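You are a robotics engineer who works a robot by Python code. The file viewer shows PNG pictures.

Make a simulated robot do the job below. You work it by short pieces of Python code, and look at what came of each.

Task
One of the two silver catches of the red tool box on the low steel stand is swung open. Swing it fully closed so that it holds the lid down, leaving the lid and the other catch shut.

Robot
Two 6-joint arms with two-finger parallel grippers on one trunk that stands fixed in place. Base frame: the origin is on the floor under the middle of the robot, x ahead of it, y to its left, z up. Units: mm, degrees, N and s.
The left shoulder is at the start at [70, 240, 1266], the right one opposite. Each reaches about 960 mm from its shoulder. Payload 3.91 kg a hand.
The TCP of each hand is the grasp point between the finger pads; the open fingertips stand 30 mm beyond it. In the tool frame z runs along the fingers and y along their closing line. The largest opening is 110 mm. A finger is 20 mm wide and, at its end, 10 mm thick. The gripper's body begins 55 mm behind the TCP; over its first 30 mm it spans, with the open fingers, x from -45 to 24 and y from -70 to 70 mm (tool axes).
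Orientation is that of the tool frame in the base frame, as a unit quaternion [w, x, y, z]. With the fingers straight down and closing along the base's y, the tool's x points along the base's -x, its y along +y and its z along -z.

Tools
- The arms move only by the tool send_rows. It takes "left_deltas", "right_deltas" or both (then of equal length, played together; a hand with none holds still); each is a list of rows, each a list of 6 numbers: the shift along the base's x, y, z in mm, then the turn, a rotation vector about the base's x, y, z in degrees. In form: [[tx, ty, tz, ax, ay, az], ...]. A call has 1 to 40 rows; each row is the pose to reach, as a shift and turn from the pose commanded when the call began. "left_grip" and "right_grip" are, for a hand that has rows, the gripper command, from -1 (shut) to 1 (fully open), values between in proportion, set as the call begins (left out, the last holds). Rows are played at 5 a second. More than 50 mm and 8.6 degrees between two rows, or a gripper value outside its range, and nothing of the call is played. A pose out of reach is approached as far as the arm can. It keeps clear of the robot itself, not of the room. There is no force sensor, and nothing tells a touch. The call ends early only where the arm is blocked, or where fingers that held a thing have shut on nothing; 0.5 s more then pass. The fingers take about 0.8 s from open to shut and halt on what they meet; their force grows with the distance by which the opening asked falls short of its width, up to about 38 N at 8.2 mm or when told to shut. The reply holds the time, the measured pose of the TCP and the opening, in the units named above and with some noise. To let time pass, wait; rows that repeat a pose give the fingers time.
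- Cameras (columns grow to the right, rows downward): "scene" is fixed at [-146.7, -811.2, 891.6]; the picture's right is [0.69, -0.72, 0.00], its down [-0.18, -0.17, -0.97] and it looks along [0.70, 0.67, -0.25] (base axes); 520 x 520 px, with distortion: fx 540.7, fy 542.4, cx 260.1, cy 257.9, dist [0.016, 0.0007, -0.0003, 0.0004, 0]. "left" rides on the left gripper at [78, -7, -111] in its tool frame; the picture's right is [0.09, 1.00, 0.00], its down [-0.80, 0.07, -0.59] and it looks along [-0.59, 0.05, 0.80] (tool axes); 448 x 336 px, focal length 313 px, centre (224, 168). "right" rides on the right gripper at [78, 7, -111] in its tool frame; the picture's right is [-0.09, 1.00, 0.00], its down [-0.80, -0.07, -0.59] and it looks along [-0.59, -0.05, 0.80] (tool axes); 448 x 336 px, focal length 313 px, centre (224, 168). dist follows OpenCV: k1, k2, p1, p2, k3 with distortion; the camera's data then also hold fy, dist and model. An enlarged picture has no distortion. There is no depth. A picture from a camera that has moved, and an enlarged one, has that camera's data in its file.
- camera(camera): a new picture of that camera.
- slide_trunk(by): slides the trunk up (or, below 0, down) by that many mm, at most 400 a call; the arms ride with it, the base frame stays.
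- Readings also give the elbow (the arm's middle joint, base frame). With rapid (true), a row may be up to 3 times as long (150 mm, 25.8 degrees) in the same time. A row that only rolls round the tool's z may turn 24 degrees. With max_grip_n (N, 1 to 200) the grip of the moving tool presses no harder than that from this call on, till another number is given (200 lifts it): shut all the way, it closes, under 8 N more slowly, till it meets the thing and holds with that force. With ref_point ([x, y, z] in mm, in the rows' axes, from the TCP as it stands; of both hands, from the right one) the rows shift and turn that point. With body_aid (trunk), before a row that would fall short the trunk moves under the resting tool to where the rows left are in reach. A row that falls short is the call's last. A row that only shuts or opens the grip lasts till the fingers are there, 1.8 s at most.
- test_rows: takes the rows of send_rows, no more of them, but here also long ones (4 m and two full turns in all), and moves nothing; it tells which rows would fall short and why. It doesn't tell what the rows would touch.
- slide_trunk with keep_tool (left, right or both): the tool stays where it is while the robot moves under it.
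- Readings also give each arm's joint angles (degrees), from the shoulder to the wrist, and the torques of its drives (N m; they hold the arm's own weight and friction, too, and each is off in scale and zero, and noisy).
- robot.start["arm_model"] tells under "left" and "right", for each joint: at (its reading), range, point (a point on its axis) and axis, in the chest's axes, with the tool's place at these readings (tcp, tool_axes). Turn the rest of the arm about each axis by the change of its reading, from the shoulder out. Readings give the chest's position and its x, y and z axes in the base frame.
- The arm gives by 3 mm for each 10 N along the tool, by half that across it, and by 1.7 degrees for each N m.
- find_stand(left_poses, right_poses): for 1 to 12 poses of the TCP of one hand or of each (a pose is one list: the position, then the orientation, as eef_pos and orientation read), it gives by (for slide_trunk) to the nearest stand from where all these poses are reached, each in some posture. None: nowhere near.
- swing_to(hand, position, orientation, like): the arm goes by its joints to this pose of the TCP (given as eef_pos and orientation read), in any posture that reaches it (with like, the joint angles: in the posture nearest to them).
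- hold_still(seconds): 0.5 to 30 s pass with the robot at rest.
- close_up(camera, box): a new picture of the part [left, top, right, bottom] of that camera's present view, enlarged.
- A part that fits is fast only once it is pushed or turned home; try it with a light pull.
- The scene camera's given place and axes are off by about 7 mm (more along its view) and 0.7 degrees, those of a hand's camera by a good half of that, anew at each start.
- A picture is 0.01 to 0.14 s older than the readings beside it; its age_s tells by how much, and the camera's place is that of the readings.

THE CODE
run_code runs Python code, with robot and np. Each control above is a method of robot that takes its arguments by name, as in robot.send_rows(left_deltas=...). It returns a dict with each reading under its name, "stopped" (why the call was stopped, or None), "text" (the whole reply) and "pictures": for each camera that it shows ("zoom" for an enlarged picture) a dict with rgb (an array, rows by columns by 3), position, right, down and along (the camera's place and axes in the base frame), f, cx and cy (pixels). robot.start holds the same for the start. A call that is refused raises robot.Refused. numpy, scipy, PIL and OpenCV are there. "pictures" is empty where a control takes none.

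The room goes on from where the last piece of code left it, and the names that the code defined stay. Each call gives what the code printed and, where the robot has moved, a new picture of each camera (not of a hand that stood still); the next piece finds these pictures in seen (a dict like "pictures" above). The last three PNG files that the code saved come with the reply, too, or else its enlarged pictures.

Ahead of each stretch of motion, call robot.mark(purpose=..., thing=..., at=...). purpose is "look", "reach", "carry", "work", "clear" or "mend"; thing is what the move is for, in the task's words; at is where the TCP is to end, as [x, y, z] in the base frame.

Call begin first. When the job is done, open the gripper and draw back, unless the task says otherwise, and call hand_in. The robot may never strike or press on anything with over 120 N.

Request:
begin()

```text
The code runs in /workdir/runs/start0.
t: 0.0
left_eef_pos: [359.2, 240.3, 802.1]
left_orientation: [-0.001, 0.0, 1.0, 0.001]
left_finger_gap: 110.0
left_joint angles: [-9.3, 0.1, 0.0, 124.5, 0.1, -115.1, 0.0]
left_joint torques: [5.07, -0.42, 0.14, 7.39, -0.03, 0.02, 0.02]
left_elbow: [22.3, 240.9, 858.0]
right_eef_pos: [438.4, -522.0, 803.0]
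right_orientation: [-0.001, 0.0, 1.0, 0.002]
right_finger_gap: 109.9
right_joint angles: [-2.8, 48.0, 0.0, 98.1, 48.0, -92.7, 6.0]
right_joint torques: [10.78, 12.84, 0.62, 8.24, -0.21, 0.03, 0.14]
right_elbow: [77.2, -547.2, 991.1]
trunk travel left (down, up): [-761.0, 179.0]
chest position: [2.3, -2.6, 1265.0]
chest axes: [[1.0, 0.0, -0.0015], [0.0, 1.0, 0.0012], [0.0015, -0.0012, 1.0]]
at 0 s; pictures: scene, right, left
```

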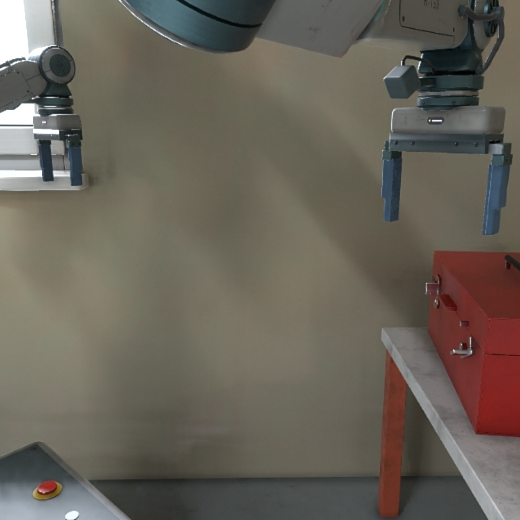

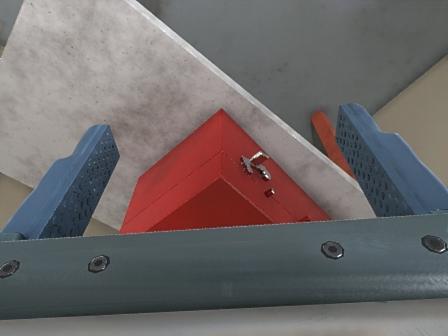

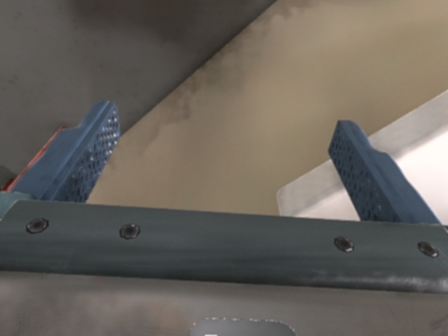

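```python
from PIL import Image
import cv2
print(robot.start.keys())
print(robot.start['arm_model'])
for k,v in robot.start['pictures'].items():
    print(k,{a:b for a,b in v.items() if a!='rgb'})
z1=robot.close_up(camera='scene',box=[400,240,520,400])
z2=robot.close_up(camera='right',box=[215,130,305,210])
z3=robot.close_up(camera='scene',box=[410,260,470,320])
print(z1['text'])
```

```text
dict_keys(['stopped', 'text', 't', 'left_eef_pos', 'left_orientation', 'left_finger_gap', 'left_joint angles', 'left_joint torques', 'left_elbow', 'right_eef_pos', 'right_orientation', 'right_finger_gap', 'right_joint angles', 'right_joint torques', 'right_elbow', 'trunk travel left (down, up)', 'chest position', 'chest axes', 'pictures', 'arm_model'])
{'left': {'at': [-9.31, 0.06, 0.0, 124.46, 0.07, -115.13, 0.04], 'range': [[-66.0, 170.0], [-23.0, 147.0], [0.0, 0.0], [2.0, 144.0], [-164.0, 164.0], [-115.0, 115.0], [-172.0, 172.0]], 'point': [[68.1, 167.4, 0.6], [68.1, 241.6, 0.5], [48.4, 241.6, -120.9], [22.1, 241.5, -407.4], [134.8, 241.5, -376.4], [356.3, 241.5, -272.0], [356.4, 241.4, -327.0]], 'axis': [[0.0, -1.0, 0.0012], [0.9871, -0.0002, -0.1603], [0.0, 0.0, 0.0], [-0.0002, -1.0, 0.0002], [-0.9046, 0.0001, -0.4264], [-0.0007, -1.0, 0.0014], [-0.0019, 0.0014, 1.0]], 'slides': [False, False, False, False, False, False, False], 'tcp': [356.6, 241.2, -462.0], 'tool_axes': [[-1.0, 0.0, -0.0019], [0.0, 1.0, -0.0014], [0.0019, -0.0014, -1.0]]}, 'right': {'at': [-2.78, 48.02, 0.0, 98.14, 48.0, -92.65, 6.03], 'range': [[-66.0, 170.0], [-23.0, 147.0], [0.0, 0.0], [2.0, 144.0], [-164.0, 164.0], [-115.0, 115.0], [-172.0, 172.0]], 'point': [[68.1, -164.2, 1.0], [68.1, -238.4, 1.1], [64.2, -330.0, -81.0], [75.2, -543.6, -273.4], [191.8, -546.2, -281.2], [434.9, -520.4, -269.5], [435.1, -520.5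, -324.5]], 'axis': [[0.0, -1.0, 0.0012], [-0.9989, 0.0001, 0.047], [0.0, 0.0, 0.0], [0.0349, -0.6679, 0.7434], [0.9933, 0.1053, 0.048], [0.1054, -0.9944, 0.0016], [0.0018, -0.0015, -1.0]], 'slides': [False, False, False, False, False, False, False], 'tcp': [435.3, -520.6, -459.5], 'tool_axes': [[-1.0, -0.0003, -0.0018], [-0.0003, 1.0, -0.0015], [0.0018, -0.0015, -1.0]]}}
scene {'position': array([-146.7, -811.2,  891.6]), 'right': array([ 0.6925, -0.7214,  0.    ]), 'down': array([-0.177 , -0.1699, -0.9694]), 'along': array([ 0.6994,  0.6713, -0.2453]), 'f': 540.7, 'cx': 260.1, 'cy': 257.9, 'fy': 542.4, 'dist': array([ 0.016 ,  0.0007, -0.0003,  0.0004,  0.    ]), 'model': 'radial', 'age_s': 0.08}
right {'position': array([ 359.8, -515.9,  914.5]), 'right': array([8.91e-02, 9.96e-01, 7.00e-04]), 'down': array([ 0.8018, -0.0722,  0.5931]), 'along': array([ 0.5909, -0.0523, -0.8051]), 'f': 313.3, 'cx': 224.0, 'cy': 168.0, 'age_s': 0.025}
left {'position': array([280.3, 233.1, 914.5]), 'right': array([-8.850e-02,  9.961e-01,  4.000e-04]), 'down': array([0.8025, 0.0711, 0.5925]), 'along': array([ 0.5901,  0.0528, -0.8056]), 'f': 313.3, 'cx': 224.0, 'cy': 168.0, 'age_s': 0.053}
3.27 times; it has an f, cx and cy of its own
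at 0 s; pictures: 002_zoom.png, 003_zoom.png, 004_zoom.png
```

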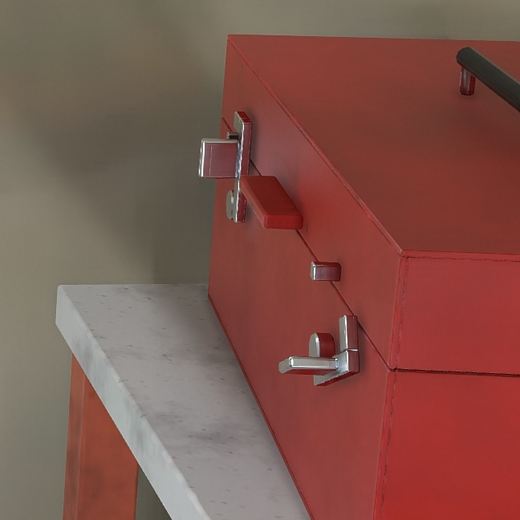

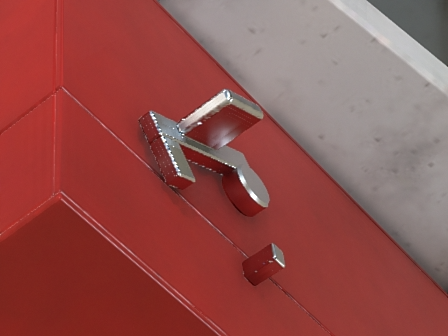

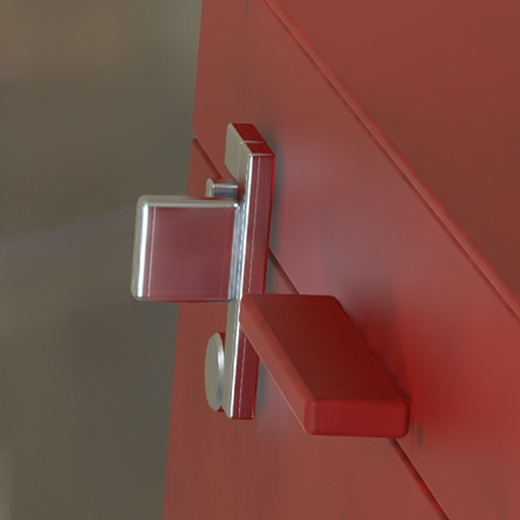

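```python
z4=robot.close_up(camera='scene',box=[440,310,495,365])
z5=robot.close_up(camera='right',box=[230,145,290,205])
z6=robot.close_up(camera='right',box=[110,90,340,240])
for z in (z1,z2,z3,z4,z5,z6):
    print({a:b for a,b in z['pictures']['zoom'].items() if a!='rgb'}, z['pictures']['zoom']['rgb'].shape)
def up(z,n,s=2):
    im=Image.fromarray(z['pictures']['zoom']['rgb']); im.resize((im.width*s,im.height*s),Image.BICUBIC).save(n)
up(z4,'a.png');up(z5,'b.png');up(z6,'c.png')
```

```text
{'position': array([-146.7, -811.2,  891.6]), 'right': array([ 0.6925, -0.7214,  0.    ]), 'down': array([-0.177 , -0.1699, -0.9694]), 'along': array([ 0.6994,  0.6713, -0.2453]), 'f': 1767.2, 'cx': -339.7, 'cy': 58.0, 'age_s': 0.08} (520, 520, 3)
{'position': array([ 359.8, -515.9,  914.5]), 'right': array([8.91e-02, 9.96e-01, 7.00e-04]), 'down': array([ 0.8018, -0.0722,  0.5931]), 'along': array([ 0.5909, -0.0523, -0.8051]), 'f': 1315.8, 'cx': 72.8, 'cy': 159.6, 'age_s': 0.025} (336, 448, 3)
{'position': array([-146.7, -811.2,  891.6]), 'right': array([ 0.6925, -0.7214,  0.    ]), 'down': array([-0.177 , -0.1699, -0.9694]), 'along': array([ 0.6994,  0.6713, -0.2453]), 'f': 4706.2, 'cx': -1301.9, 'cy': -18.5, 'age_s': 0.08} (520, 520, 3)
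{'position': array([-146.7, -811.2,  891.6]), 'right': array([ 0.6925, -0.7214,  0.    ]), 'down': array([-0.177 , -0.1699, -0.9694]), 'along': array([ 0.6994,  0.6713, -0.2453]), 'f': 5139.1, 'cx': -1704.8, 'cy': -492.3, 'age_s': 0.08} (520, 520, 3)
{'position': array([ 359.8, -515.9,  914.5]), 'right': array([8.91e-02, 9.96e-01, 7.00e-04]), 'down': array([ 0.8018, -0.0722,  0.5931]), 'along': array([ 0.5909, -0.0523, -0.8051]), 'f': 1754.4, 'cx': 22.4, 'cy': 128.8, 'age_s': 0.025} (336, 448, 3)
{'position': array([ 359.8, -515.9,  914.5]), 'right': array([8.91e-02, 9.96e-01, 7.00e-04]), 'down': array([ 0.8018, -0.0722,  0.5931]), 'along': array([ 0.5909, -0.0523, -0.8051]), 'f': 610.2, 'cx': 222.1, 'cy': 173.8, 'age_s': 0.025} (336, 448, 3)
at 0 s; pictures: a.png, b.png, c.png
```

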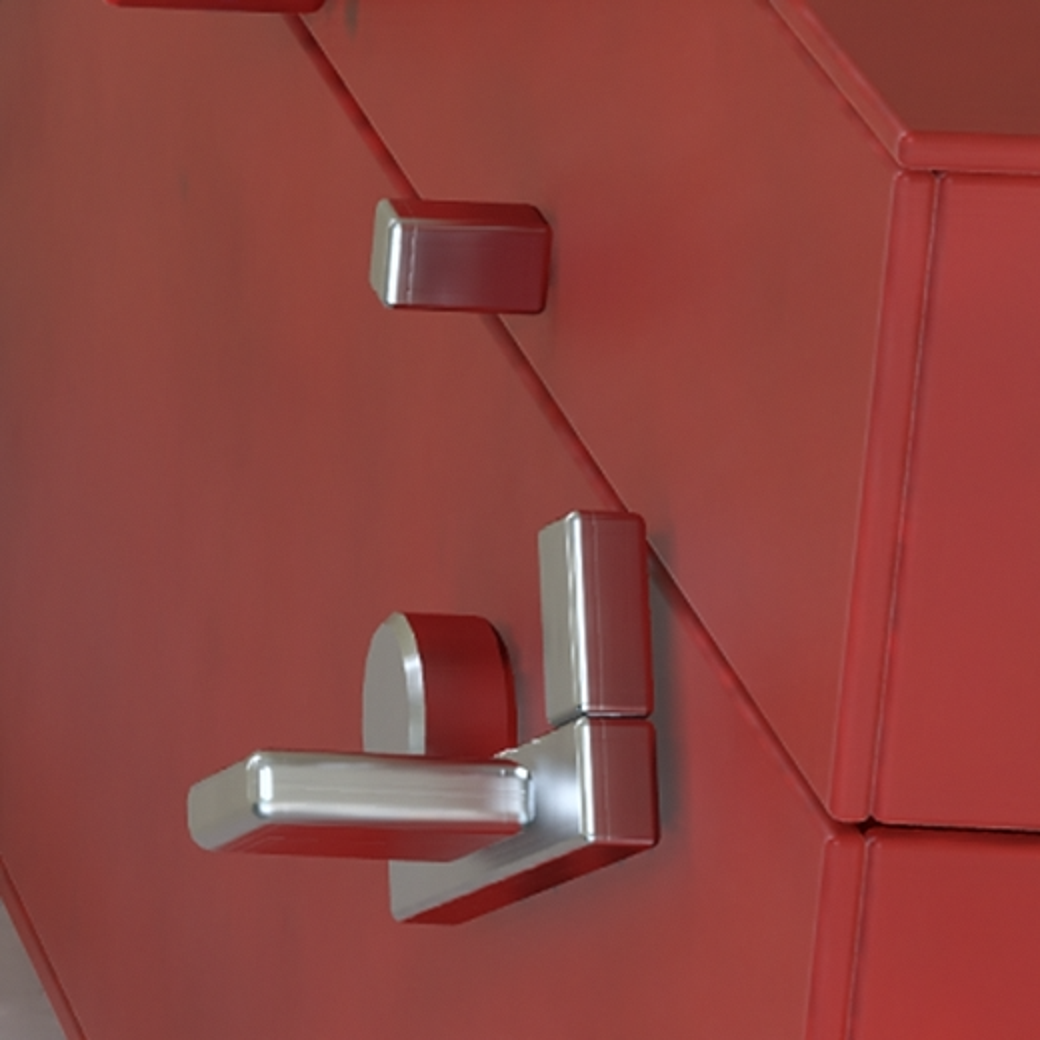

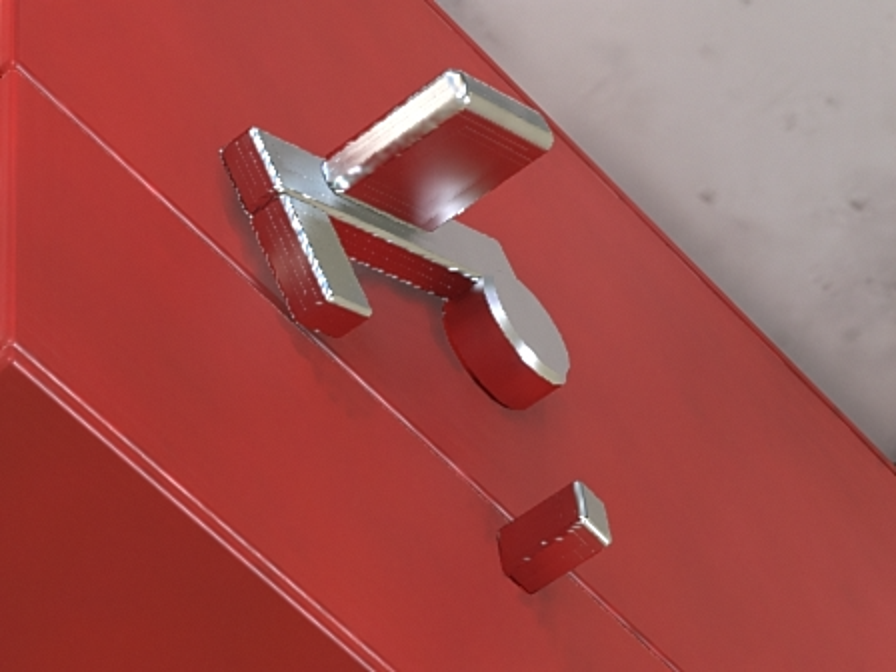

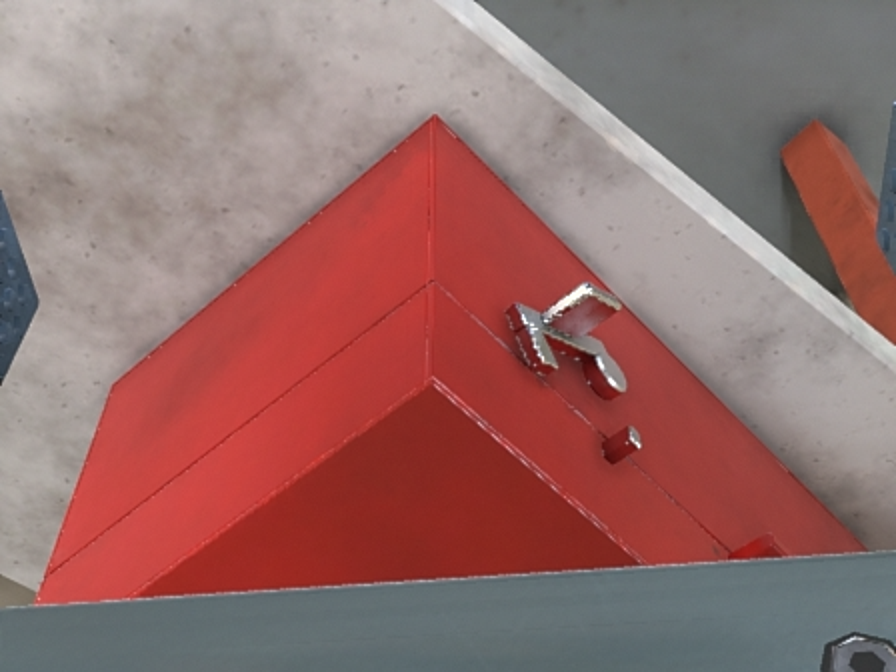

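```python
np.set_printoptions(precision=2,suppress=True)
def Z(z): return z['pictures']['zoom']
def ray(c,u,v,s=1):
    u=(u+0.5)/s-0.5; v=(v+0.5)/s-0.5
    x=(u-c['cx'])/c['f']; y=(v-c['cy'])/c.get('fy',c['f'])
    if 'dist' in c:
        K=np.array([[c['f'],0,c['cx']],[0,c['fy'],c['cy']],[0,0,1]])
        x,y=cv2.undistortPoints(np.array([[[u,v]]],float),K,c['dist'])[0,0]
    d=c['along']+x*c['right']+y*c['down']
    return np.array(c['position'],float),d/np.linalg.norm(d)
def tri(*rs):
    A=np.zeros((3,3));b=np.zeros(3)
    for p,d in rs:
        M=np.eye(3)-np.outer(d,d);A+=M;b+=M@p
    X=np.linalg.solve(A,b)
    return X,[round(float(np.linalg.norm(np.cross(X-p,d))),1) for p,d in rs]
def proj(c,X,s=1):
    d=np.array(X)-c['position'];z=d@c['along']
    return (np.array([c['cx']+c['f']*(d@c['right'])/z,c['cy']+c.get('fy',c['f'])*(d@c['down'])/z])+0.5)*s-0.5
S0=robot.start['pictures']['scene'];R0=robot.start['pictures']['right']
P={
'lidcorner':(ray(Z(z4),900,140,2),ray(Z(z5),10,350,2)),
'seam':(ray(Z(z4),838,828,2),ray(Z(z5),12,65,2)),
'bottom':(ray(S0,476,433),ray(Z(z6),434,116,2)),
'peg':(ray(Z(z4),383,252,2),ray(Z(z5),592,513,2)),
'pivot':(ray(Z(z4),388,700,2),ray(Z(z5),530,330,2)),
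'tab_out_top':(ray(Z(z4),258,755,2),ray(Z(z5),465,100,2)),
'tab_out_bot':(ray(Z(z4),262,820,2),ray(Z(z5),452,70,2)),
'tab_in_top':(ray(Z(z4),188,788,2),ray(Z(z5),552,147,2)),
'hooktip':(ray(Z(z4),575,513,2),ray(Z(z5),331,298,2)),
'hooktip_in':(ray(Z(z4),540,532,2),ray(Z(z5),371,316,2)),
'armend_bot':(ray(Z(z4),588,843,2),ray(Z(z5),253,128,2)),
'armstart_bot':(ray(Z(z4),394,920,2),ray(Z(z5),497,240,2)),
}
X={}
for k,r in P.items():
    X[k],e=tri(*r);print(k,X[k],e)
def onz(r,z):
    p,d=r;return p+d*(z-p[2])/d[2]
zt=X['lidcorner'][2]
print('scene lid edge',onz(ray(Z(z1),229,35),zt),onz(ray(Z(z1),402,251),zt))
print('right lid edge',onz(ray(Z(z6),433,381,2),zt),onz(ray(Z(z6),645,563,2),zt),onz(ray(Z(z6),135,596,2),zt))
z7=robot.close_up(camera='scene',box=[370,310,520,460])
z8=robot.close_up(camera='scene',box=[375,110,520,255])
up(z7,'a.png');up(z8,'b.png');up(z3,'c.png')
```

```text
lidcorner [ 587.58 -542.62  623.7 ] [3.7, 3.7]
seam [ 587.56 -543.13  569.18] [4.0, 4.0]
bottom [ 586.24 -543.59  444.57] [4.0, 4.0]
peg [ 655.04 -476.36  578.79] [4.3, 4.3]
pivot [ 656.12 -479.87  539.19] [4.5, 4.5]
tab_out_top [ 608.95 -489.02  552.12] [4.4, 4.4]
tab_out_bot [ 607.63 -490.26  547.28] [4.5, 4.5]
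tab_in_top [ 625.17 -476.79  540.36] [4.2, 4.2]
hooktip [ 621.71 -507.53  574.16] [4.3, 4.3]
hooktip_in [ 628.73 -502.36  569.01] [4.1, 4.1]
armend_bot [ 611.07 -515.37  551.78] [4.3, 4.3]
armstart_bot [ 654.63 -482.55  520.42] [4.7, 4.7]
scene lid edge [ 917.79 -303.04  623.7 ] [ 593.84 -544.21  623.7 ]
right lid edge [ 585.21 -539.41  623.7 ] [ 669.77 -475.03  623.7 ] [ 670.29 -651.67  623.7 ]
at 0 s; pictures: a.png, b.png, c.png
```

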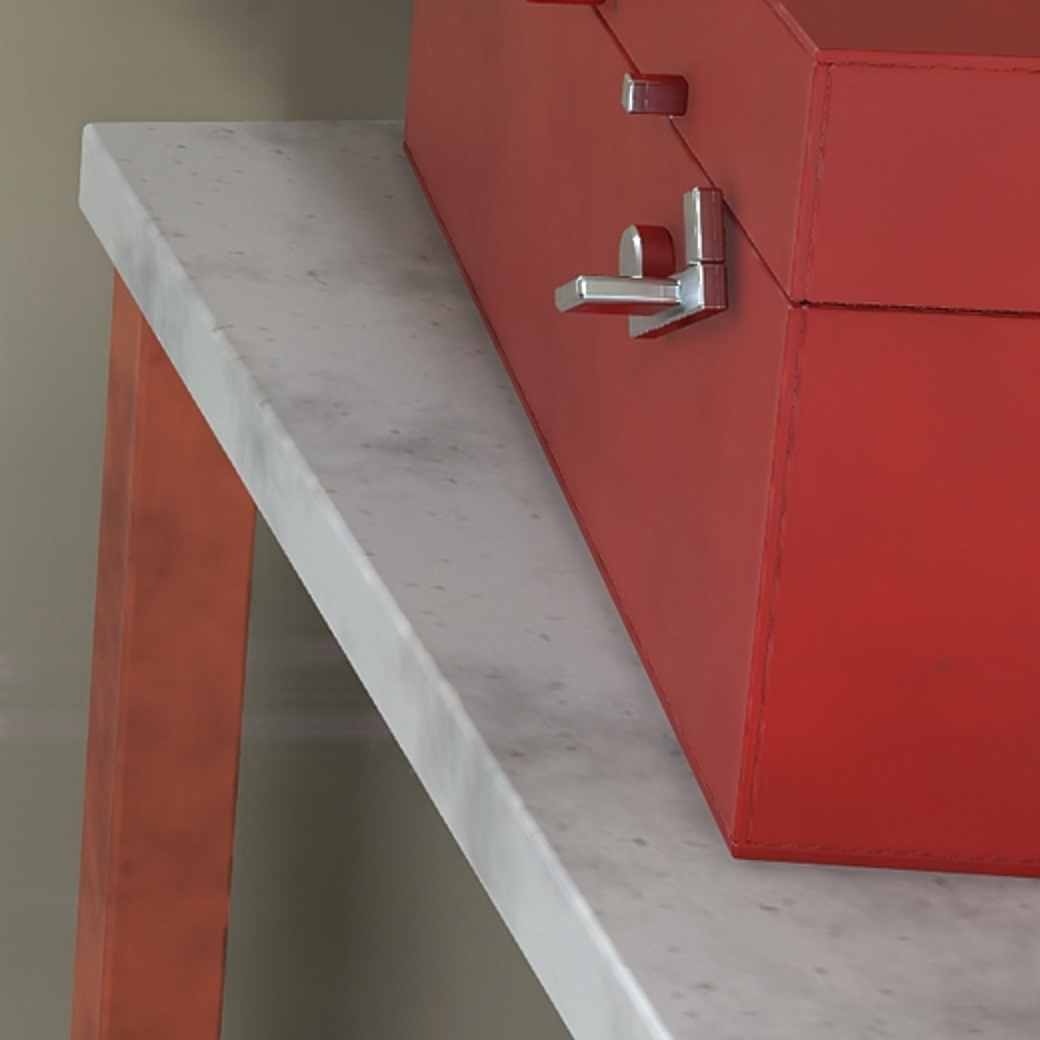

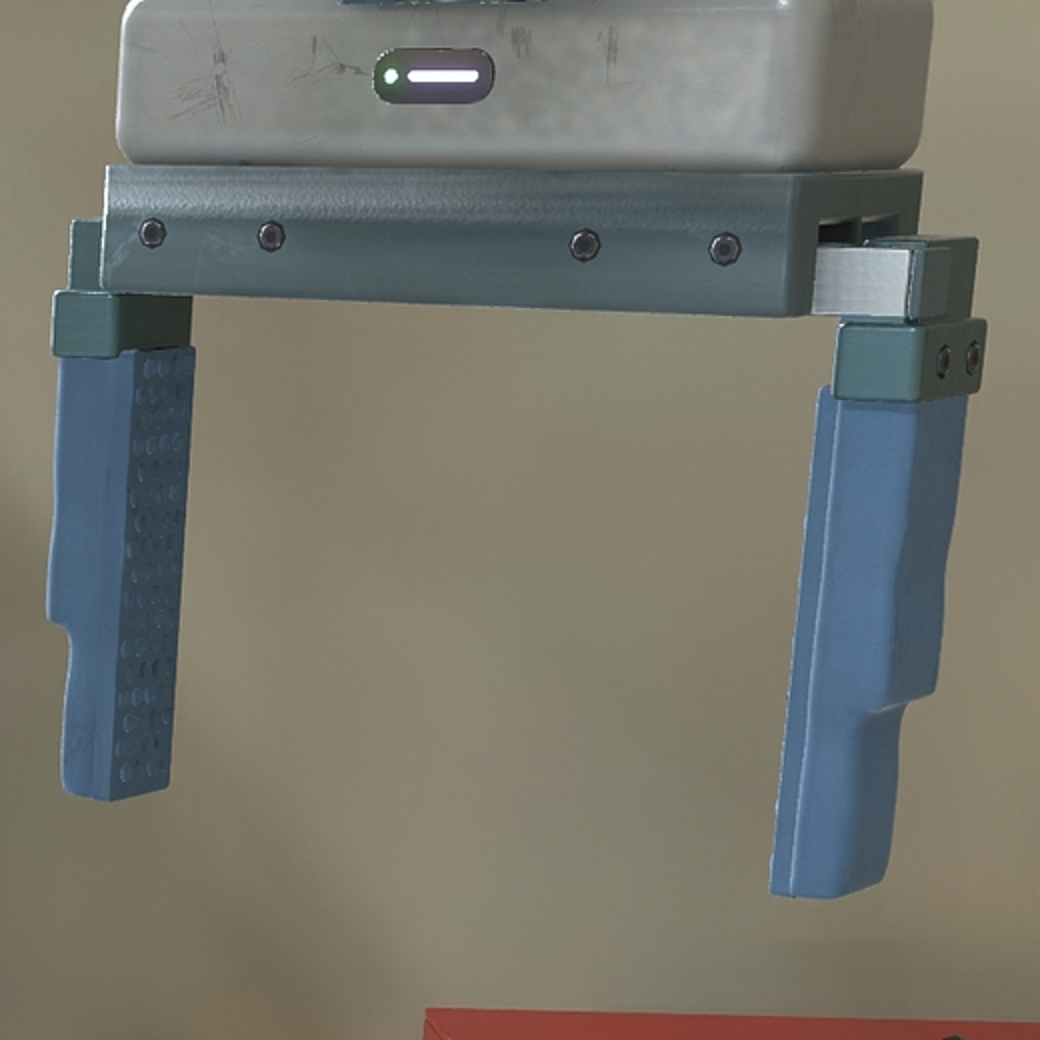

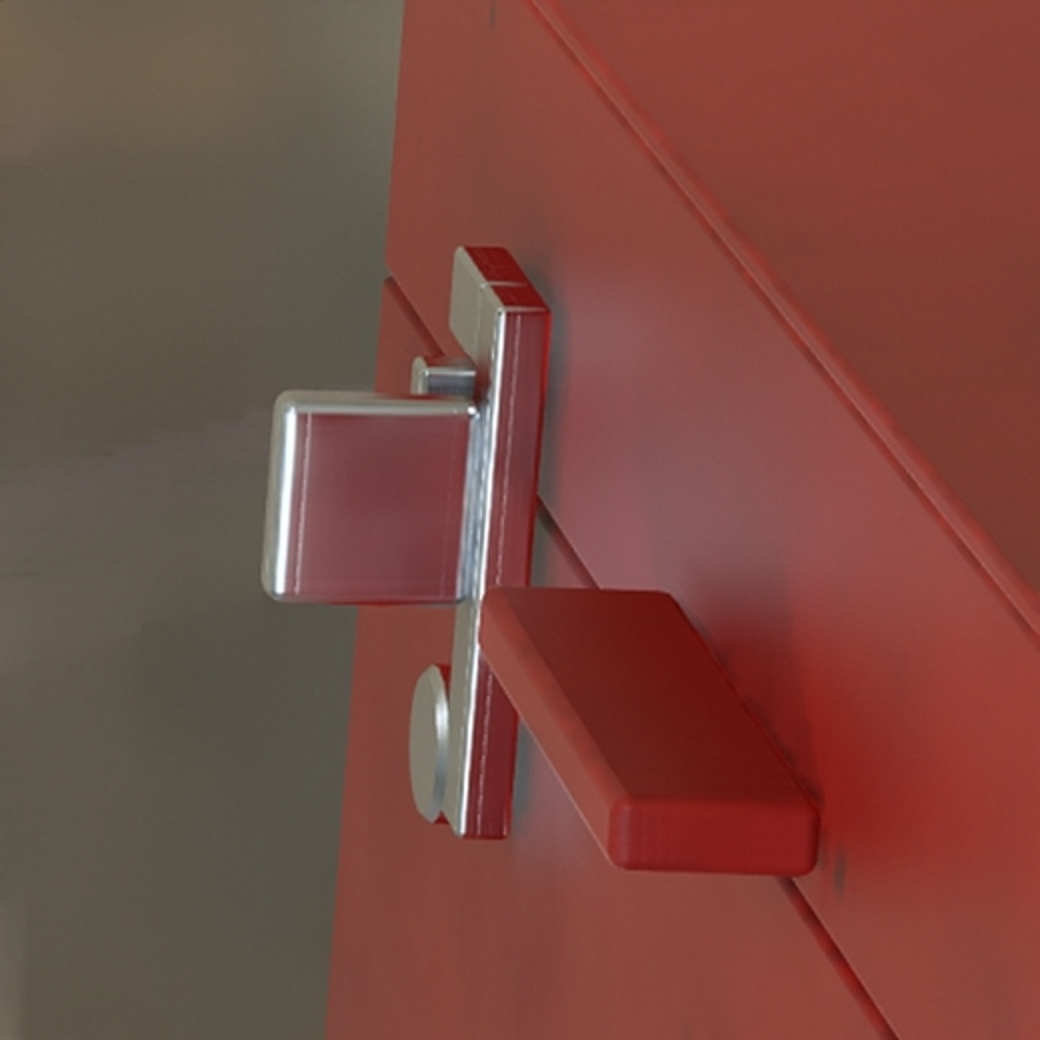

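```python
from scipy.spatial.transform import Rotation as Rot, Slerp
def q2R(q): return Rot.from_quat([q[1],q[2],q[3],q[0]])
def R2q(R):
    x,y,z,w=R.as_quat();return [float(w),float(x),float(y),float(z)]
yaw=np.radians(37.1);O=X['pivot'].copy()
def frame(yaw): return np.array([np.cos(yaw),np.sin(yaw),0]),np.array([-np.sin(yaw),np.cos(yaw),0]),np.array([0,0,1.])
U,N,Zv=frame(yaw)
def rt(a):
    a=np.radians(a);return -np.sin(a)*U+np.cos(a)*Zv, np.cos(a)*U+np.sin(a)*Zv
r,t=rt(60)
for k,v in X.items(): d=v-O;print(k,np.array([d@U,d@N,d[2]]),np.array([d@r,d@t]))
def pose(a,tipn,rr=32,tt=-13):
    r,t=rt(a);p=O+rr*r+tt*t+(tipn+30)*N
    return p,Rot.from_matrix(np.column_stack([r,np.cross(-N,r),-N]))
ps=[pose(60,65),pose(60,8),pose(30,8),pose(0,8),pose(0,90)]
print(robot.find_stand(right_poses=[list(map(float,p))+R2q(R) for p,R in ps])['text'])
p0=np.array(robot.start['right_eef_pos']);Rq0=q2R(robot.start['right_orientation'])
def rows(ps,p0,R0): return [list(map(float,np.r_[p-p0,(R*R0.inv()).as_rotvec(degrees=True)])) for p,R in ps]
print(np.array(rows(ps,p0,Rq0)))
print(robot.test_rows(right_deltas=rows(ps,p0,Rq0))['text'])
L0=robot.start['pictures']['left']
print('sill',tri(ray(S0,88,176),ray(L0,278,190)))
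for a in [(85,125),(665,1038)]:
    d=onz(ray(Z(z7),*a,2),444.5)-O;print('table',d@U,d@N)
for dx,dy in [(-10,55),(10,55),(-10,-55)]:
    print(proj(Z(z8),p0+[dx,dy,-30],2),proj(R0,p0+[dx,dy,-30]))
```

```text
lidcorner [-92.52  -8.7   84.5 ] [122.38  26.92]
seam [-92.85  -9.1   29.98] [ 95.4  -20.46]
bottom [-94.18  -8.67 -94.62] [  34.25 -129.04]
peg [ 1.25  3.45 39.59] [18.71 34.92]
pivot [0. 0. 0.] [0. 0.]
tab_out_top [-43.15  21.15  12.92] [ 43.83 -10.38]
tab_out_bot [-44.95  20.96   8.09] [ 42.97 -15.47]
tab_in_top [-22.83  21.13   1.17] [ 20.36 -10.41]
hooktip [-44.14  -1.31  34.97] [55.71  8.21]
hooktip_in [-35.42  -1.41  29.82] [45.58  8.11]
armend_bot [-57.35  -1.14  12.58] [ 55.96 -17.78]
armstart_bot [ -2.81  -1.24 -18.77] [ -6.95 -17.66]
by: -300.0
[[ 133.13   97.27 -259.06  -94.32   -6.03   52.25]
 [ 167.51   51.8  -259.06  -94.32   -6.03   52.25]
 [ 173.06   56.   -242.59  -97.5    19.52   74.66]
 [ 184.43   64.6  -231.81  -95.62   47.33   95.81]
 [ 134.97  130.   -231.81  -95.62   47.33   95.81]]
right hand would fall short: row 1, 2, 3, 4, 5 (row 1: the arm is stretched; short by 32.0 mm and 11.0 degrees; the last pose is in reach with the trunk moved by -100.0 mm; with body_aid the robot looks for a place from which the rows are in reach)
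sill (array([426.98, 273.72, 765.74]), [19.7, 19.7])
table 316.6181404670912 82.5619734753164
table -162.68051418664345 17.824539346831738
[ 56.83 794.28] [336.86 101.07]
[118.4  779.39] [332.12 136.59]
[693.19 884.62] [115.01 119.29]
at 0 s; pictures: scene
```

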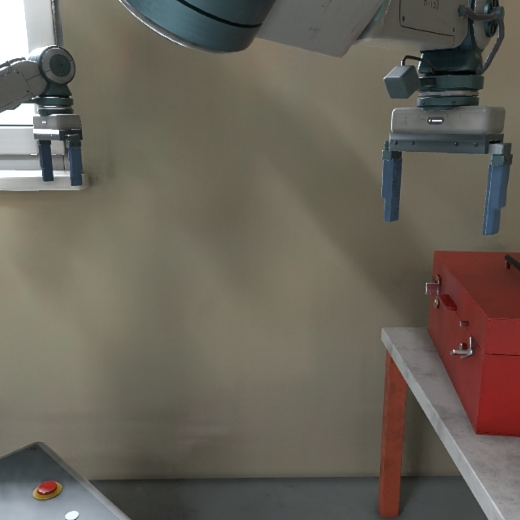

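```python
z9=robot.close_up(camera='scene',box=[0,100,110,210])
z10=robot.close_up(camera='left',box=[250,80,448,230])
up(z9,'a.png');up(z10,'b.png')
pl=np.array(robot.start['left_eef_pos'])
for dx,dy in [(-10,55),(10,55),(-10,-55)]:
    print(proj(Z(z9),pl+[dx,dy,-30],2),proj(L0,pl+[dx,dy,-30]))
print(onz(ray(L0,277,0),0),onz(ray(L0,120,137),0))
```

```text
[375.3  757.72] [334.19 119.31]
[463.85 750.73] [323.31 152.18]
[617.74 797.69] [113.79 101.43]
[398.2  382.24   0.  ] [851.7  -68.32   0.  ]
at 0 s; pictures: a.png, b.png
```

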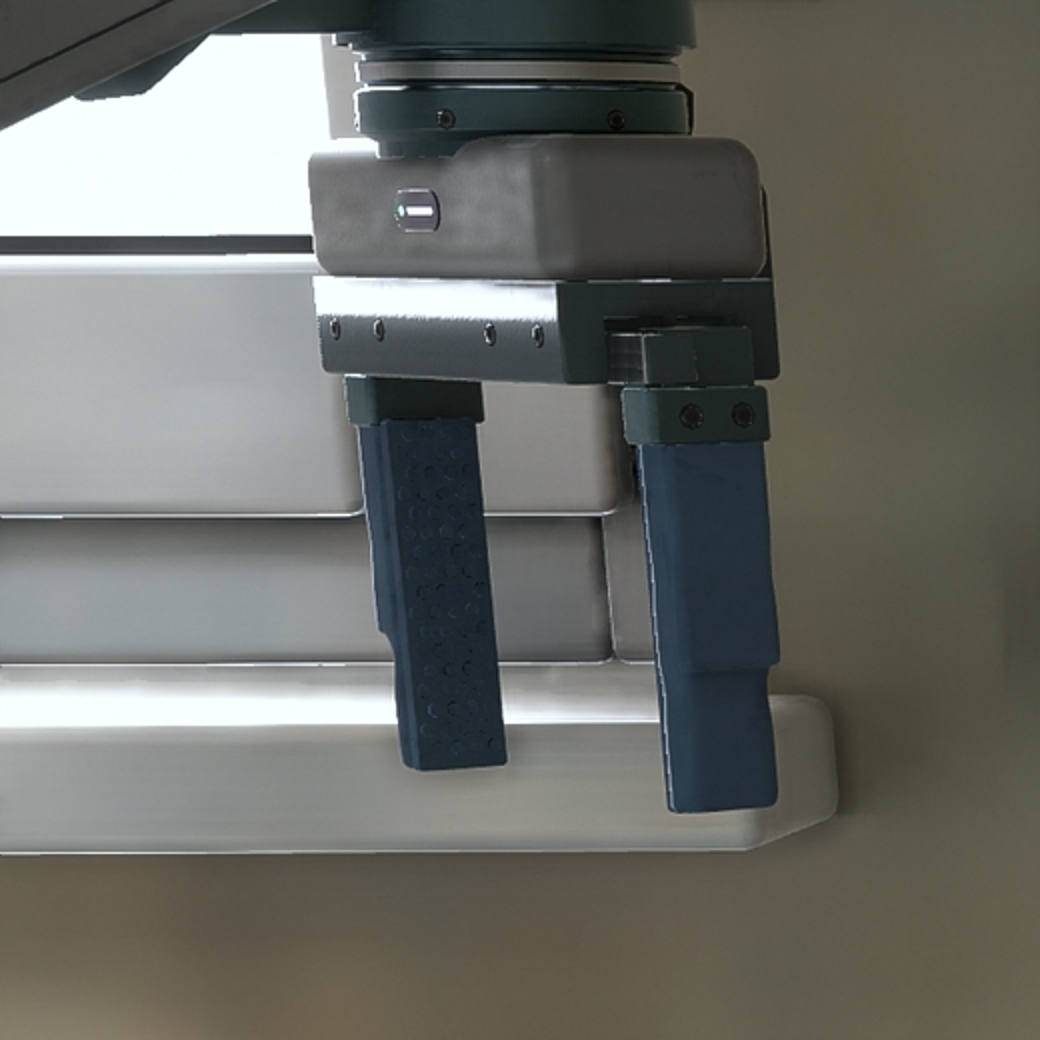

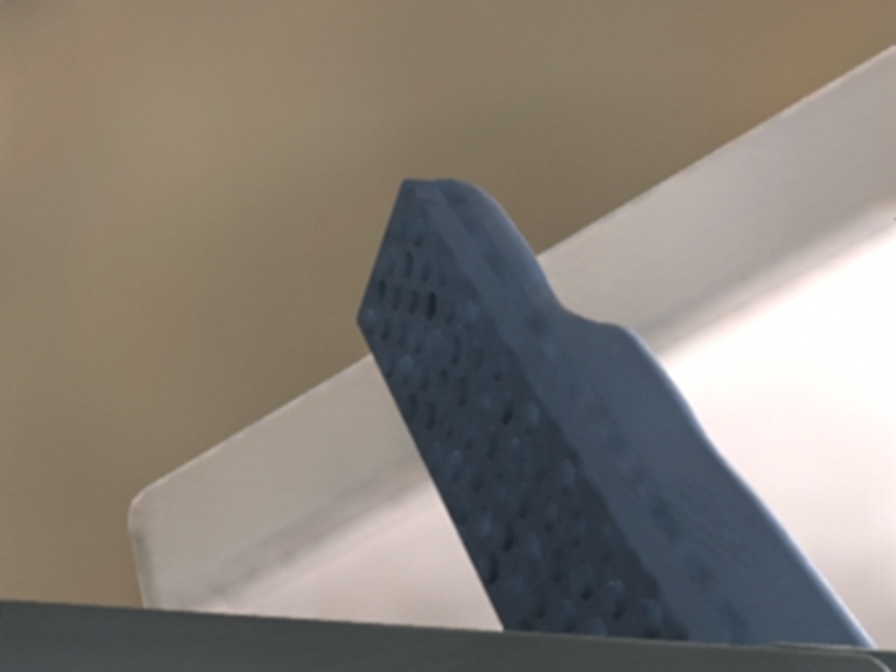

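```python
z11=robot.close_up(camera='right',box=[70,105,160,175])
z12=robot.close_up(camera='right',box=[305,90,395,160])
up(z11,'a.png');up(z12,'b.png')
```

```text
at 0 s; pictures: a.png, b.png
```

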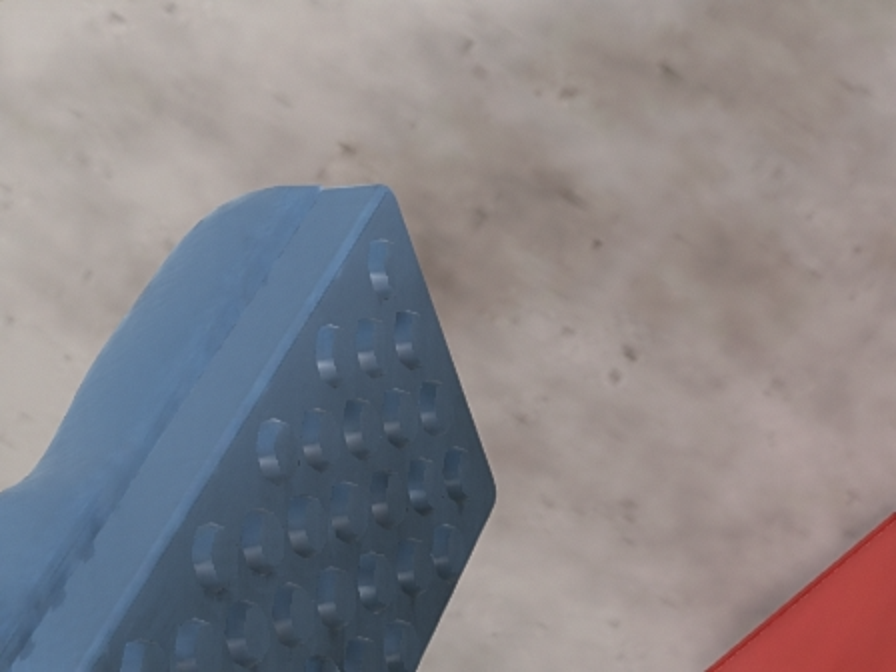

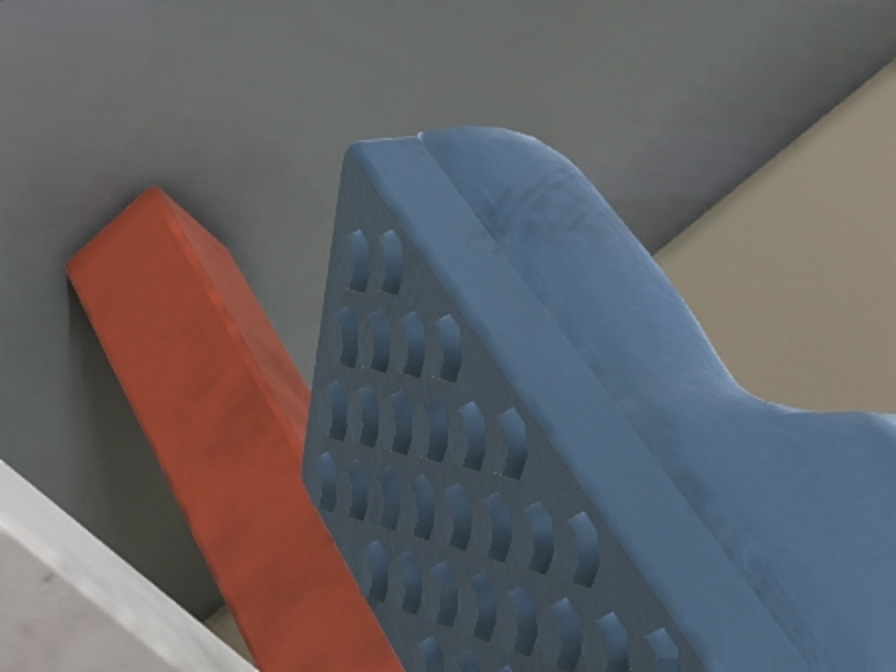

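```python
from scipy.optimize import least_squares
Rl0=q2R(robot.start['left_orientation'])
# observation: (camname, camdict, toolRot or None, pixel(2x), point name or finger spec)
obs=[]
def ob(cn,c,Rt,uv,pt,s=2,sig=0.35): obs.append((cn,c,Rt,np.array(uv,float),pt,s,sig))
pts={'lidcorner':((900,140),(10,350)),'seam':((838,828),(12,65)),'peg':((383,252),(592,513)),'pivot':((388,700),(530,330)),
'tab_out_top':((258,755),(465,100)),'tab_out_bot':((262,820),(452,70)),'tab_in_top':((188,788),(552,147)),'hooktip':((575,513),(331,298)),
'hooktip_in':((540,532),(371,316)),'armend_bot':((588,843),(253,128)),'armstart_bot':((394,920),(497,240))}
for k,(a,b) in pts.items():
    ob('s',Z(z4),None,a,k);ob('r',Z(z5),Rq0,b,k)
ob('s',Z(z7),None,(735,857),'bottom');ob('r',Z(z6),Rq0,(434,116),'bottom')
ob('s',Z(z9),None,(755,850),'sill',sig=1);ob('l',Z(z10),Rl0,(130,497),'sill',sig=2)
X['sill']=np.array([420,290,750.])
def F(p,R,gap,sx,sy): return (np.array(p),R,gap,sx,sy)
for uv,sx,sy in [((415,770),1,1),((506,765),-1,1),((667,810),1,-1)]: ob('s',Z(z9),None,uv,F(pl,Rl0,110,sx,sy))
for uv,sx,sy in [((110,800),1,1),((169,788),-1,1),((770,893),1,-1)]: ob('s',Z(z8),None,uv,F(p0,Rq0,110,sx,sy))
for z,uv,sx,sy in [(z11,(388,182),1,-1),(z11,(498,495),-1,-1),(z12,(346,141),1,1),(z12,(301,478),-1,1)]: ob('r',Z(z),Rq0,uv,F(p0,Rq0,110,sx,sy),sig=0.7)
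for uv,sx,sy in [((403,179),1,1),((357,320),-1,1)]: ob('l',Z(z10),Rl0,uv,F(pl,Rl0,110,sx,sy),sig=0.7)
def corr(cn,c,Rt,x):
    i={'s':0,'r':6,'l':12}[cn];dp=x[i:i+3];dr=x[i+3:i+6]
    if Rt is not None: dp=Rt.apply(dp);dr=Rt.apply(dr)
    R=Rot.from_rotvec(dr,degrees=True);c=dict(c)
    c['position']=c['position']+dp
    for k in('right','down','along'): c[k]=R.apply(c[k])
    return c
def solve():
    names=sorted({o[4] for o in obs if isinstance(o[4],str)})
    x0=np.r_[np.zeros(21),np.concatenate([X[k] for k in names])]
    def res(x):
        out=[x[:21]/np.r_[[5]*3,[.5]*3,[3]*3,[.3]*3,[3]*3,[.3]*3,1,0.7,1]]
        for cn,c,Rt,uv,pt,s,sig in obs:
            if isinstance(pt,str): j=21+3*names.index(pt);Pp=x[j:j+3]
            else:
                p,R,g,sx,sy=pt;Pp=p+R.apply([sx*(10+x[18]),sy*(g/2+x[19]),30+x[20]])
            out.append((proj(corr(cn,c,Rt,x),Pp,s)-uv)/(s*c['f']/(541 if cn=='s' else 313))/sig)
        return np.concatenate(out)
    so=least_squares(res,x0)
    cov=np.linalg.inv(so.jac.T@so.jac);sd=np.sqrt(np.diag(cov))
    print('cost',so.cost,so.x[:21],'max res',np.abs(so.fun[21:]).max())
    for i,k in enumerate(names):
        X[k]=so.x[21+3*i:24+3*i];print(k,X[k],sd[21+3*i:24+3*i])
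    return so.x
xx=solve()
cl=corr('l',Z(z10),Rl0,xx)
a=onz(ray(cl,150,486,2),X['sill'][2]);b=onz(ray(cl,894,47,2),X['sill'][2]);print(a,b,a[0]+a[1],b[0]+b[1])
cr=corr('r',Z(z6),Rq0,xx);cs=corr('s',Z(z1),None,xx);zt=X['lidcorner'][2]
for a,b in [(onz(ray(cs,402,251),zt),onz(ray(cs,229,35),zt)),(onz(ray(cr,433,381,2),zt),onz(ray(cr,645,563,2),zt)),(onz(ray(cr,434,116,2),445),onz(ray(cr,865,549,2),445))]:
    d=b-a;print(np.degrees(np.arctan2(d[1],d[0])),np.linalg.norm(d))
```

```text
cost 6.584124504739083 [ 0.44  7.23 -0.96  0.18 -0.04  0.28 -0.21  1.1   3.87 -0.1  -0.01  0.17
  0.05 -1.09 -0.83  0.02 -0.02  0.05 -0.29  0.94 -0.38] max res 0.9765689962284524
armend_bot [ 601.46 -510.95  558.32] [2.51 1.   2.65]
armstart_bot [ 643.83 -478.89  527.76] [3.29 1.36 3.24]
bottom [ 579.53 -538.1   449.81] [2.71 1.14 3.43]
hooktip [ 611.22 -503.49  580.73] [2.58 1.   2.56]
hooktip_in [ 617.99 -498.46  575.77] [2.7  1.06 2.65]
lidcorner [ 577.54 -537.8   629.52] [1.9  0.71 1.99]
peg [ 642.9  -473.34  585.85] [3.15 1.25 2.8 ]
pivot [ 644.85 -476.42  546.48] [3.26 1.33 3.1 ]
seam [ 578.61 -538.07  575.29] [2.12 0.84 2.35]
sill [417.8  280.8  750.26] [1.99 1.73 2.26]
tab_in_top [ 615.36 -473.21  547.05] [2.82 1.25 2.89]
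tab_out_bot [ 598.44 -486.33  553.62] [2.53 1.11 2.7 ]
tab_out_top [ 599.62 -485.16  558.47] [2.54 1.11 2.67]
[415.12 283.48 750.26] [337.29 361.17 750.26] 698.5980551717346 698.4628680314074
36.82685559896387 400.1840622409408
37.07452248098739 102.86328003316737
36.93744816974577 344.3550818160734
at 0 s; pictures: none, as the robot has not moved
```

```python
yaw=np.radians(36.9);U,N,Zv=frame(yaw);O=X['pivot'].copy()
r,t=rt(60)
for k,v in X.items(): d=v-O;print(k,np.array([d@U,d@N,d[2]]),np.array([d@r,d@t]))
AM=robot.start['arm_model']
def fk(side,q,chest):
    m=AM[side];R=Rot.identity();T=np.zeros(3);pts=[]
    for i in range(7):
        ax=np.array(m['axis'][i]);pt=np.array(m['point'][i]);pts.append(R.apply(pt)+T+chest)
        Ri=Rot.from_rotvec(ax*(q[i]-m['at'][i]),degrees=True)
        T=T+R.apply(pt-Ri.apply(pt));R=R*Ri
    return R.apply(m['tcp'])+T+chest,R*Rot.from_matrix(np.array(m['tool_axes']).T),pts
def ik(side,p,R,q0,chest):
    def f(q):
        a,b,_=fk(side,q,chest);return np.r_[a-p,3*(b*R.inv()).as_rotvec(degrees=True),q[2]]
    s=least_squares(f,q0);return s.x,s.cost
ch=np.array(robot.start['chest position'])
for dz in(-200,-250,-300):
    print('dz',dz);q=np.array(robot.start['right_joint angles'])
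    pp,Rp=pose(60,65);pp=pp-[0,0,dz]
    sl=Slerp([0,1],Rot.concatenate([Rq0,Rp]))
    for s in np.linspace(0,1,6)[1:]:
        q,c=ik('right',p0+(pp-p0)*s,sl(s),q,ch);print(' way',q,round(c,2),fk('right',q,ch)[2][3])
    for s in np.linspace(0,1,4)[1:]:
        q,c=ik('right',pp+[0,0,dz*s],Rp,q,ch+[0,0,dz*s])
    for p,R in [pose(60,8),pose(30,8),pose(0,8),pose(0,100)]:
        q,c=ik('right',p,R,q,ch+[0,0,dz]);print(' job',q,round(c,2),fk('right',q,ch+[0,0,dz])[2][3])
for d in ([0,-60,0],[-60,0,0],[-50,-20,-20],[-40,-30,-20],[0,-60,-10]):
    print(d,ik('left',pl+d,Rl0,np.array(robot.start['left_joint angles']),ch))
```

```text
lidcorner [-90.68  -8.67  83.04] [120.05  26.57]
seam [-89.99  -9.53  28.81] [ 92.33 -20.04]
bottom [-89.27 -10.1  -96.67] [  28.98 -128.35]
peg [ 0.29  3.64 39.36] [19.43 34.24]
pivot [0. 0. 0.] [0. 0.]
tab_out_top [-41.42  20.17  11.99] [ 41.87 -10.32]
tab_out_bot [-43.06  19.94   7.14] [ 40.86 -15.34]
tab_in_top [-21.66  20.27   0.57] [ 19.04 -10.34]
hooktip [-43.15  -1.45  34.25] [54.5   8.09]
hooktip_in [-34.72  -1.49  29.29] [44.71  8.01]
armend_bot [-55.43  -1.56  11.84] [ 53.93 -17.46]
armstart_bot [ -2.3   -1.36 -18.73] [ -7.37 -17.37]
sill [273.08 741.86 203.78] [-134.6   313.02]
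dz -200
 way [  1.1   33.6    0.   100.83  15.42 -98.88  -7.57] 0.0 [  97.51 -468.4   925.36]
 way [  1.71  20.41  -0.    99.88 -15.78 -92.42 -22.53] 0.0 [ 102.43 -384.52  882.79]
 way [  0.83  10.47   0.    94.79 -42.38 -77.32 -29.52] 0.0 [  96.83 -316.06  863.34]
 way [  0.32   4.84   0.    86.08 -68.16 -62.13 -25.76] 0.0 [  93.32 -276.13  857.7 ]
 way [  1.52   2.97  -0.    74.43 -97.42 -53.54 -12.58] 0.0 [ 101.9  -262.83  857.35]
 job [  6.81   7.41   0.    67.7  -94.65 -51.82 -10.5 ] 0.0 [ 139.08 -294.42  664.88]
 job [  6.86   7.18   0.    70.44 -92.66 -51.71 -44.05] 0.0 [ 139.45 -292.82  664.73]
 job [  8.08   6.32  -0.    70.88 -92.21 -51.79 -76.17] 0.0 [ 148.11 -286.66  665.57]
 job [ -0.1   -1.58   0.    80.73 -98.36 -53.89 -78.5 ] 0.0 [  90.34 -230.28  656.18]
dz -250
 way [   1.34   34.36    0.    101.95   16.25 -100.15   -7.19] 0.0 [  98.85 -472.87  928.5 ]
 way [  2.2   21.36   0.   102.38 -14.86 -95.29 -23.3 ] 0.0 [ 105.63 -390.89  885.52]
 way [  1.18  11.25   0.    99.11 -41.   -80.83 -32.66] 0.0 [  99.31 -321.52  864.57]
 way [ -0.02   5.34  -0.    92.79 -64.74 -64.7  -32.27] 0.0 [  90.87 -279.71  857.9 ]
 way [ -0.12   3.37   0.    84.34 -90.84 -52.96 -22.88] 0.0 [  90.21 -265.65  856.77]
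 job [  4.93   8.32   0.    78.02 -87.02 -51.67 -21.28] 0.0 [ 125.84 -300.85  613.74]
 job [  5.36   8.06  -0.    80.24 -85.2  -51.84 -54.64] 0.0 [ 128.85 -299.    613.9 ]
 job [  6.8    7.07  -0.    80.44 -84.94 -51.96 -86.7 ] 0.0 [ 139.05 -291.99  614.56]
 job [ -1.14  -1.77   0.    89.85 -92.6  -53.1  -88.51] 0.0 [  82.91 -228.86  605.92]
dz -300
 way [   1.62   35.12    0.    103.04   17.1  -101.4    -6.79] 0.0 [ 100.36 -477.36  931.76]
 way [  2.84  22.34  -0.   104.75 -13.94 -98.15 -24.05] 0.0 [ 109.77 -397.39  888.56]
 way [  1.88  12.07   0.   103.1  -39.78 -84.41 -35.7 ] 0.0 [ 104.17 -327.27  866.14]
 way [  0.25   5.89   0.    98.83 -61.69 -67.57 -38.43] 0.0 [  92.83 -283.63  858.39]
 way [ -0.71   3.82  -0.    92.93 -84.39 -53.32 -32.86] 0.0 [  85.94 -268.87  856.8 ]
 job [  4.17   9.33  -0.    86.78 -79.79 -52.58 -31.37] 0.0 [ 120.41 -308.04  564.16]
 job [  4.93   9.03  -0.    88.61 -78.16 -52.96 -64.57] 0.0 [ 125.74 -305.87  564.51]
 job [  6.57   7.9    0.    88.6  -78.08 -53.08 -96.6 ] 0.0 [ 137.37 -297.88  565.07]
 job [ -1.19  -2.    -0.    97.85 -86.85 -53.12 -98.45] 0.0 [  82.56 -227.25  555.96]
[0, -60, 0] (array([  -9.84,  -14.91,   -0.  ,  123.46,  -16.16, -112.65,   -8.92]), np.float64(1.927347438399458e-24))
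[-60, 0, 0] (array([ -18.43,    0.39,    0.  ,  131.31,    0.2 , -113.08,    0.2 ]), np.float64(3.2463497816983454e-25))
[-50, -20, -20] (array([ -17.96,   -5.19,    0.  ,  127.51,   -5.45, -109.59,   -3.42]), np.float64(4.7113043980646916e-24))
[-40, -30, -20] (array([ -16.5 ,   -7.74,    0.  ,  126.3 ,   -8.09, -109.67,   -4.93]), np.float64(1.926152281855969e-24))
[0, -60, -10] (array([ -10.36,  -14.48,   -0.  ,  122.25,  -15.49, -111.04,   -8.29]), np.float64(3.362551091274326e-22))
at 0 s; pictures: none, as the robot has not moved
```

```python
def ease(n,k=3):
    v=np.minimum(1,np.minimum(np.arange(1,n+1),np.arange(n,0,-1))/(k+0.0));return np.cumsum(v)/v.sum()
RR,TT=30.5,-12.8
pp,Rp=pose(60,55,RR,TT)
hi=pp+[0,0,200]
rv=(Rp*Rq0.inv()).as_rotvec(degrees=True)
ss=ease(16)
rd=[list(map(float,np.r_[(hi-p0)*s,rv*s])) for s in ss]
ld=[[float(-40*s),float(-40*s),0,0,0,0] for s in ss]
tr=robot.test_rows(right_deltas=rd,left_deltas=ld);print(tr['text'])
if 'would fall short' not in tr['text']:
    robot.mark(purpose='reach',thing='open silver catch of the red tool box',at=[float(v) for v in pp])
    m=robot.send_rows(right_deltas=rd,left_deltas=ld,right_grip=-0.5)
    print(m['text'])
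    if m['stopped'] is None and sum(m['left_eef_pos'][:2])<530 and np.linalg.norm(np.array(m['right_eef_pos'])-hi)<8:
        m=robot.slide_trunk(by=-200);print(m['text'])
print(pp,R2q(Rp))
```

```text
every row is in reach
t: 4.8
left_eef_pos: [319.9, 199.5, 801.9]
left_orientation: [-0.001, 0.0, 1.0, 0.001]
left_finger_gap: 110.0
left_joint angles: [-15.8, -11.5, 0.0, 129.0, -12.1, -112.4, -7.9]
left_joint torques: [2.15, -3.89, 0.13, 7.43, -0.04, 0.09, 0.0]
left_elbow: [-19.7, 157.2, 874.1]
right_eef_pos: [566.0, -428.0, 752.5]
right_orientation: [-0.045, 0.393, -0.589, 0.705]
right_finger_gap: 27.6
right_joint angles: [2.1, 4.0, 0.0, 74.3, -96.4, -52.8, -12.8]
right_joint torques: [12.72, 2.05, 0.9, 12.14, -0.94, -0.37, 0.14]
right_elbow: [105.7, -266.6, 857.3]
left joints allow a turn about the tool's z of: [160.0, -180.0]
right joints allow a turn about the tool's z of: [180.0, -160.0]
trunk travel left (down, up): [-761.0, 179.0]
chest position: [2.6, 0.2, 1265.5]
chest axes: [[1.0, 0.0, -0.0015], [0.0, 1.0, 0.0003], [0.0015, -0.0003, 1.0]]
t: 7.8
left_eef_pos: [318.2, 199.8, 604.3]
left_orientation: [-0.001, 0.0, 1.0, 0.001]
left_finger_gap: 110.0
left_joint angles: [-15.8, -11.7, 0.0, 129.1, -12.3, -112.6, -8.0]
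left_joint torques: [2.73, -3.98, 0.18, 7.01, -0.08, 0.11, -0.02]
left_elbow: [-17.9, 156.8, 673.6]
right_eef_pos: [566.0, -428.8, 553.2]
right_orientation: [-0.045, 0.391, -0.59, 0.705]
right_finger_gap: 27.6
right_joint angles: [2.0, 4.0, 0.0, 74.6, -96.2, -52.8, -13.0]
right_joint torques: [12.25, 1.57, 0.98, 11.93, -1.06, -0.15, 0.23]
right_elbow: [103.1, -270.1, 658.6]
trunk travel left (down, up): [-561.0, 379.0]
chest position: [0.9, -0.7, 1065.0]
chest axes: [[1.0, 0.0, -0.0014], [0.0, 1.0, 0.0005], [0.0014, -0.0005, 1.0]]
[ 567.58 -428.15  550.65] [-0.04255190380745158, 0.38976367307524906, -0.5899866770960936, 0.7058252867972084]
at 8 s; pictures: scene, right, left
```

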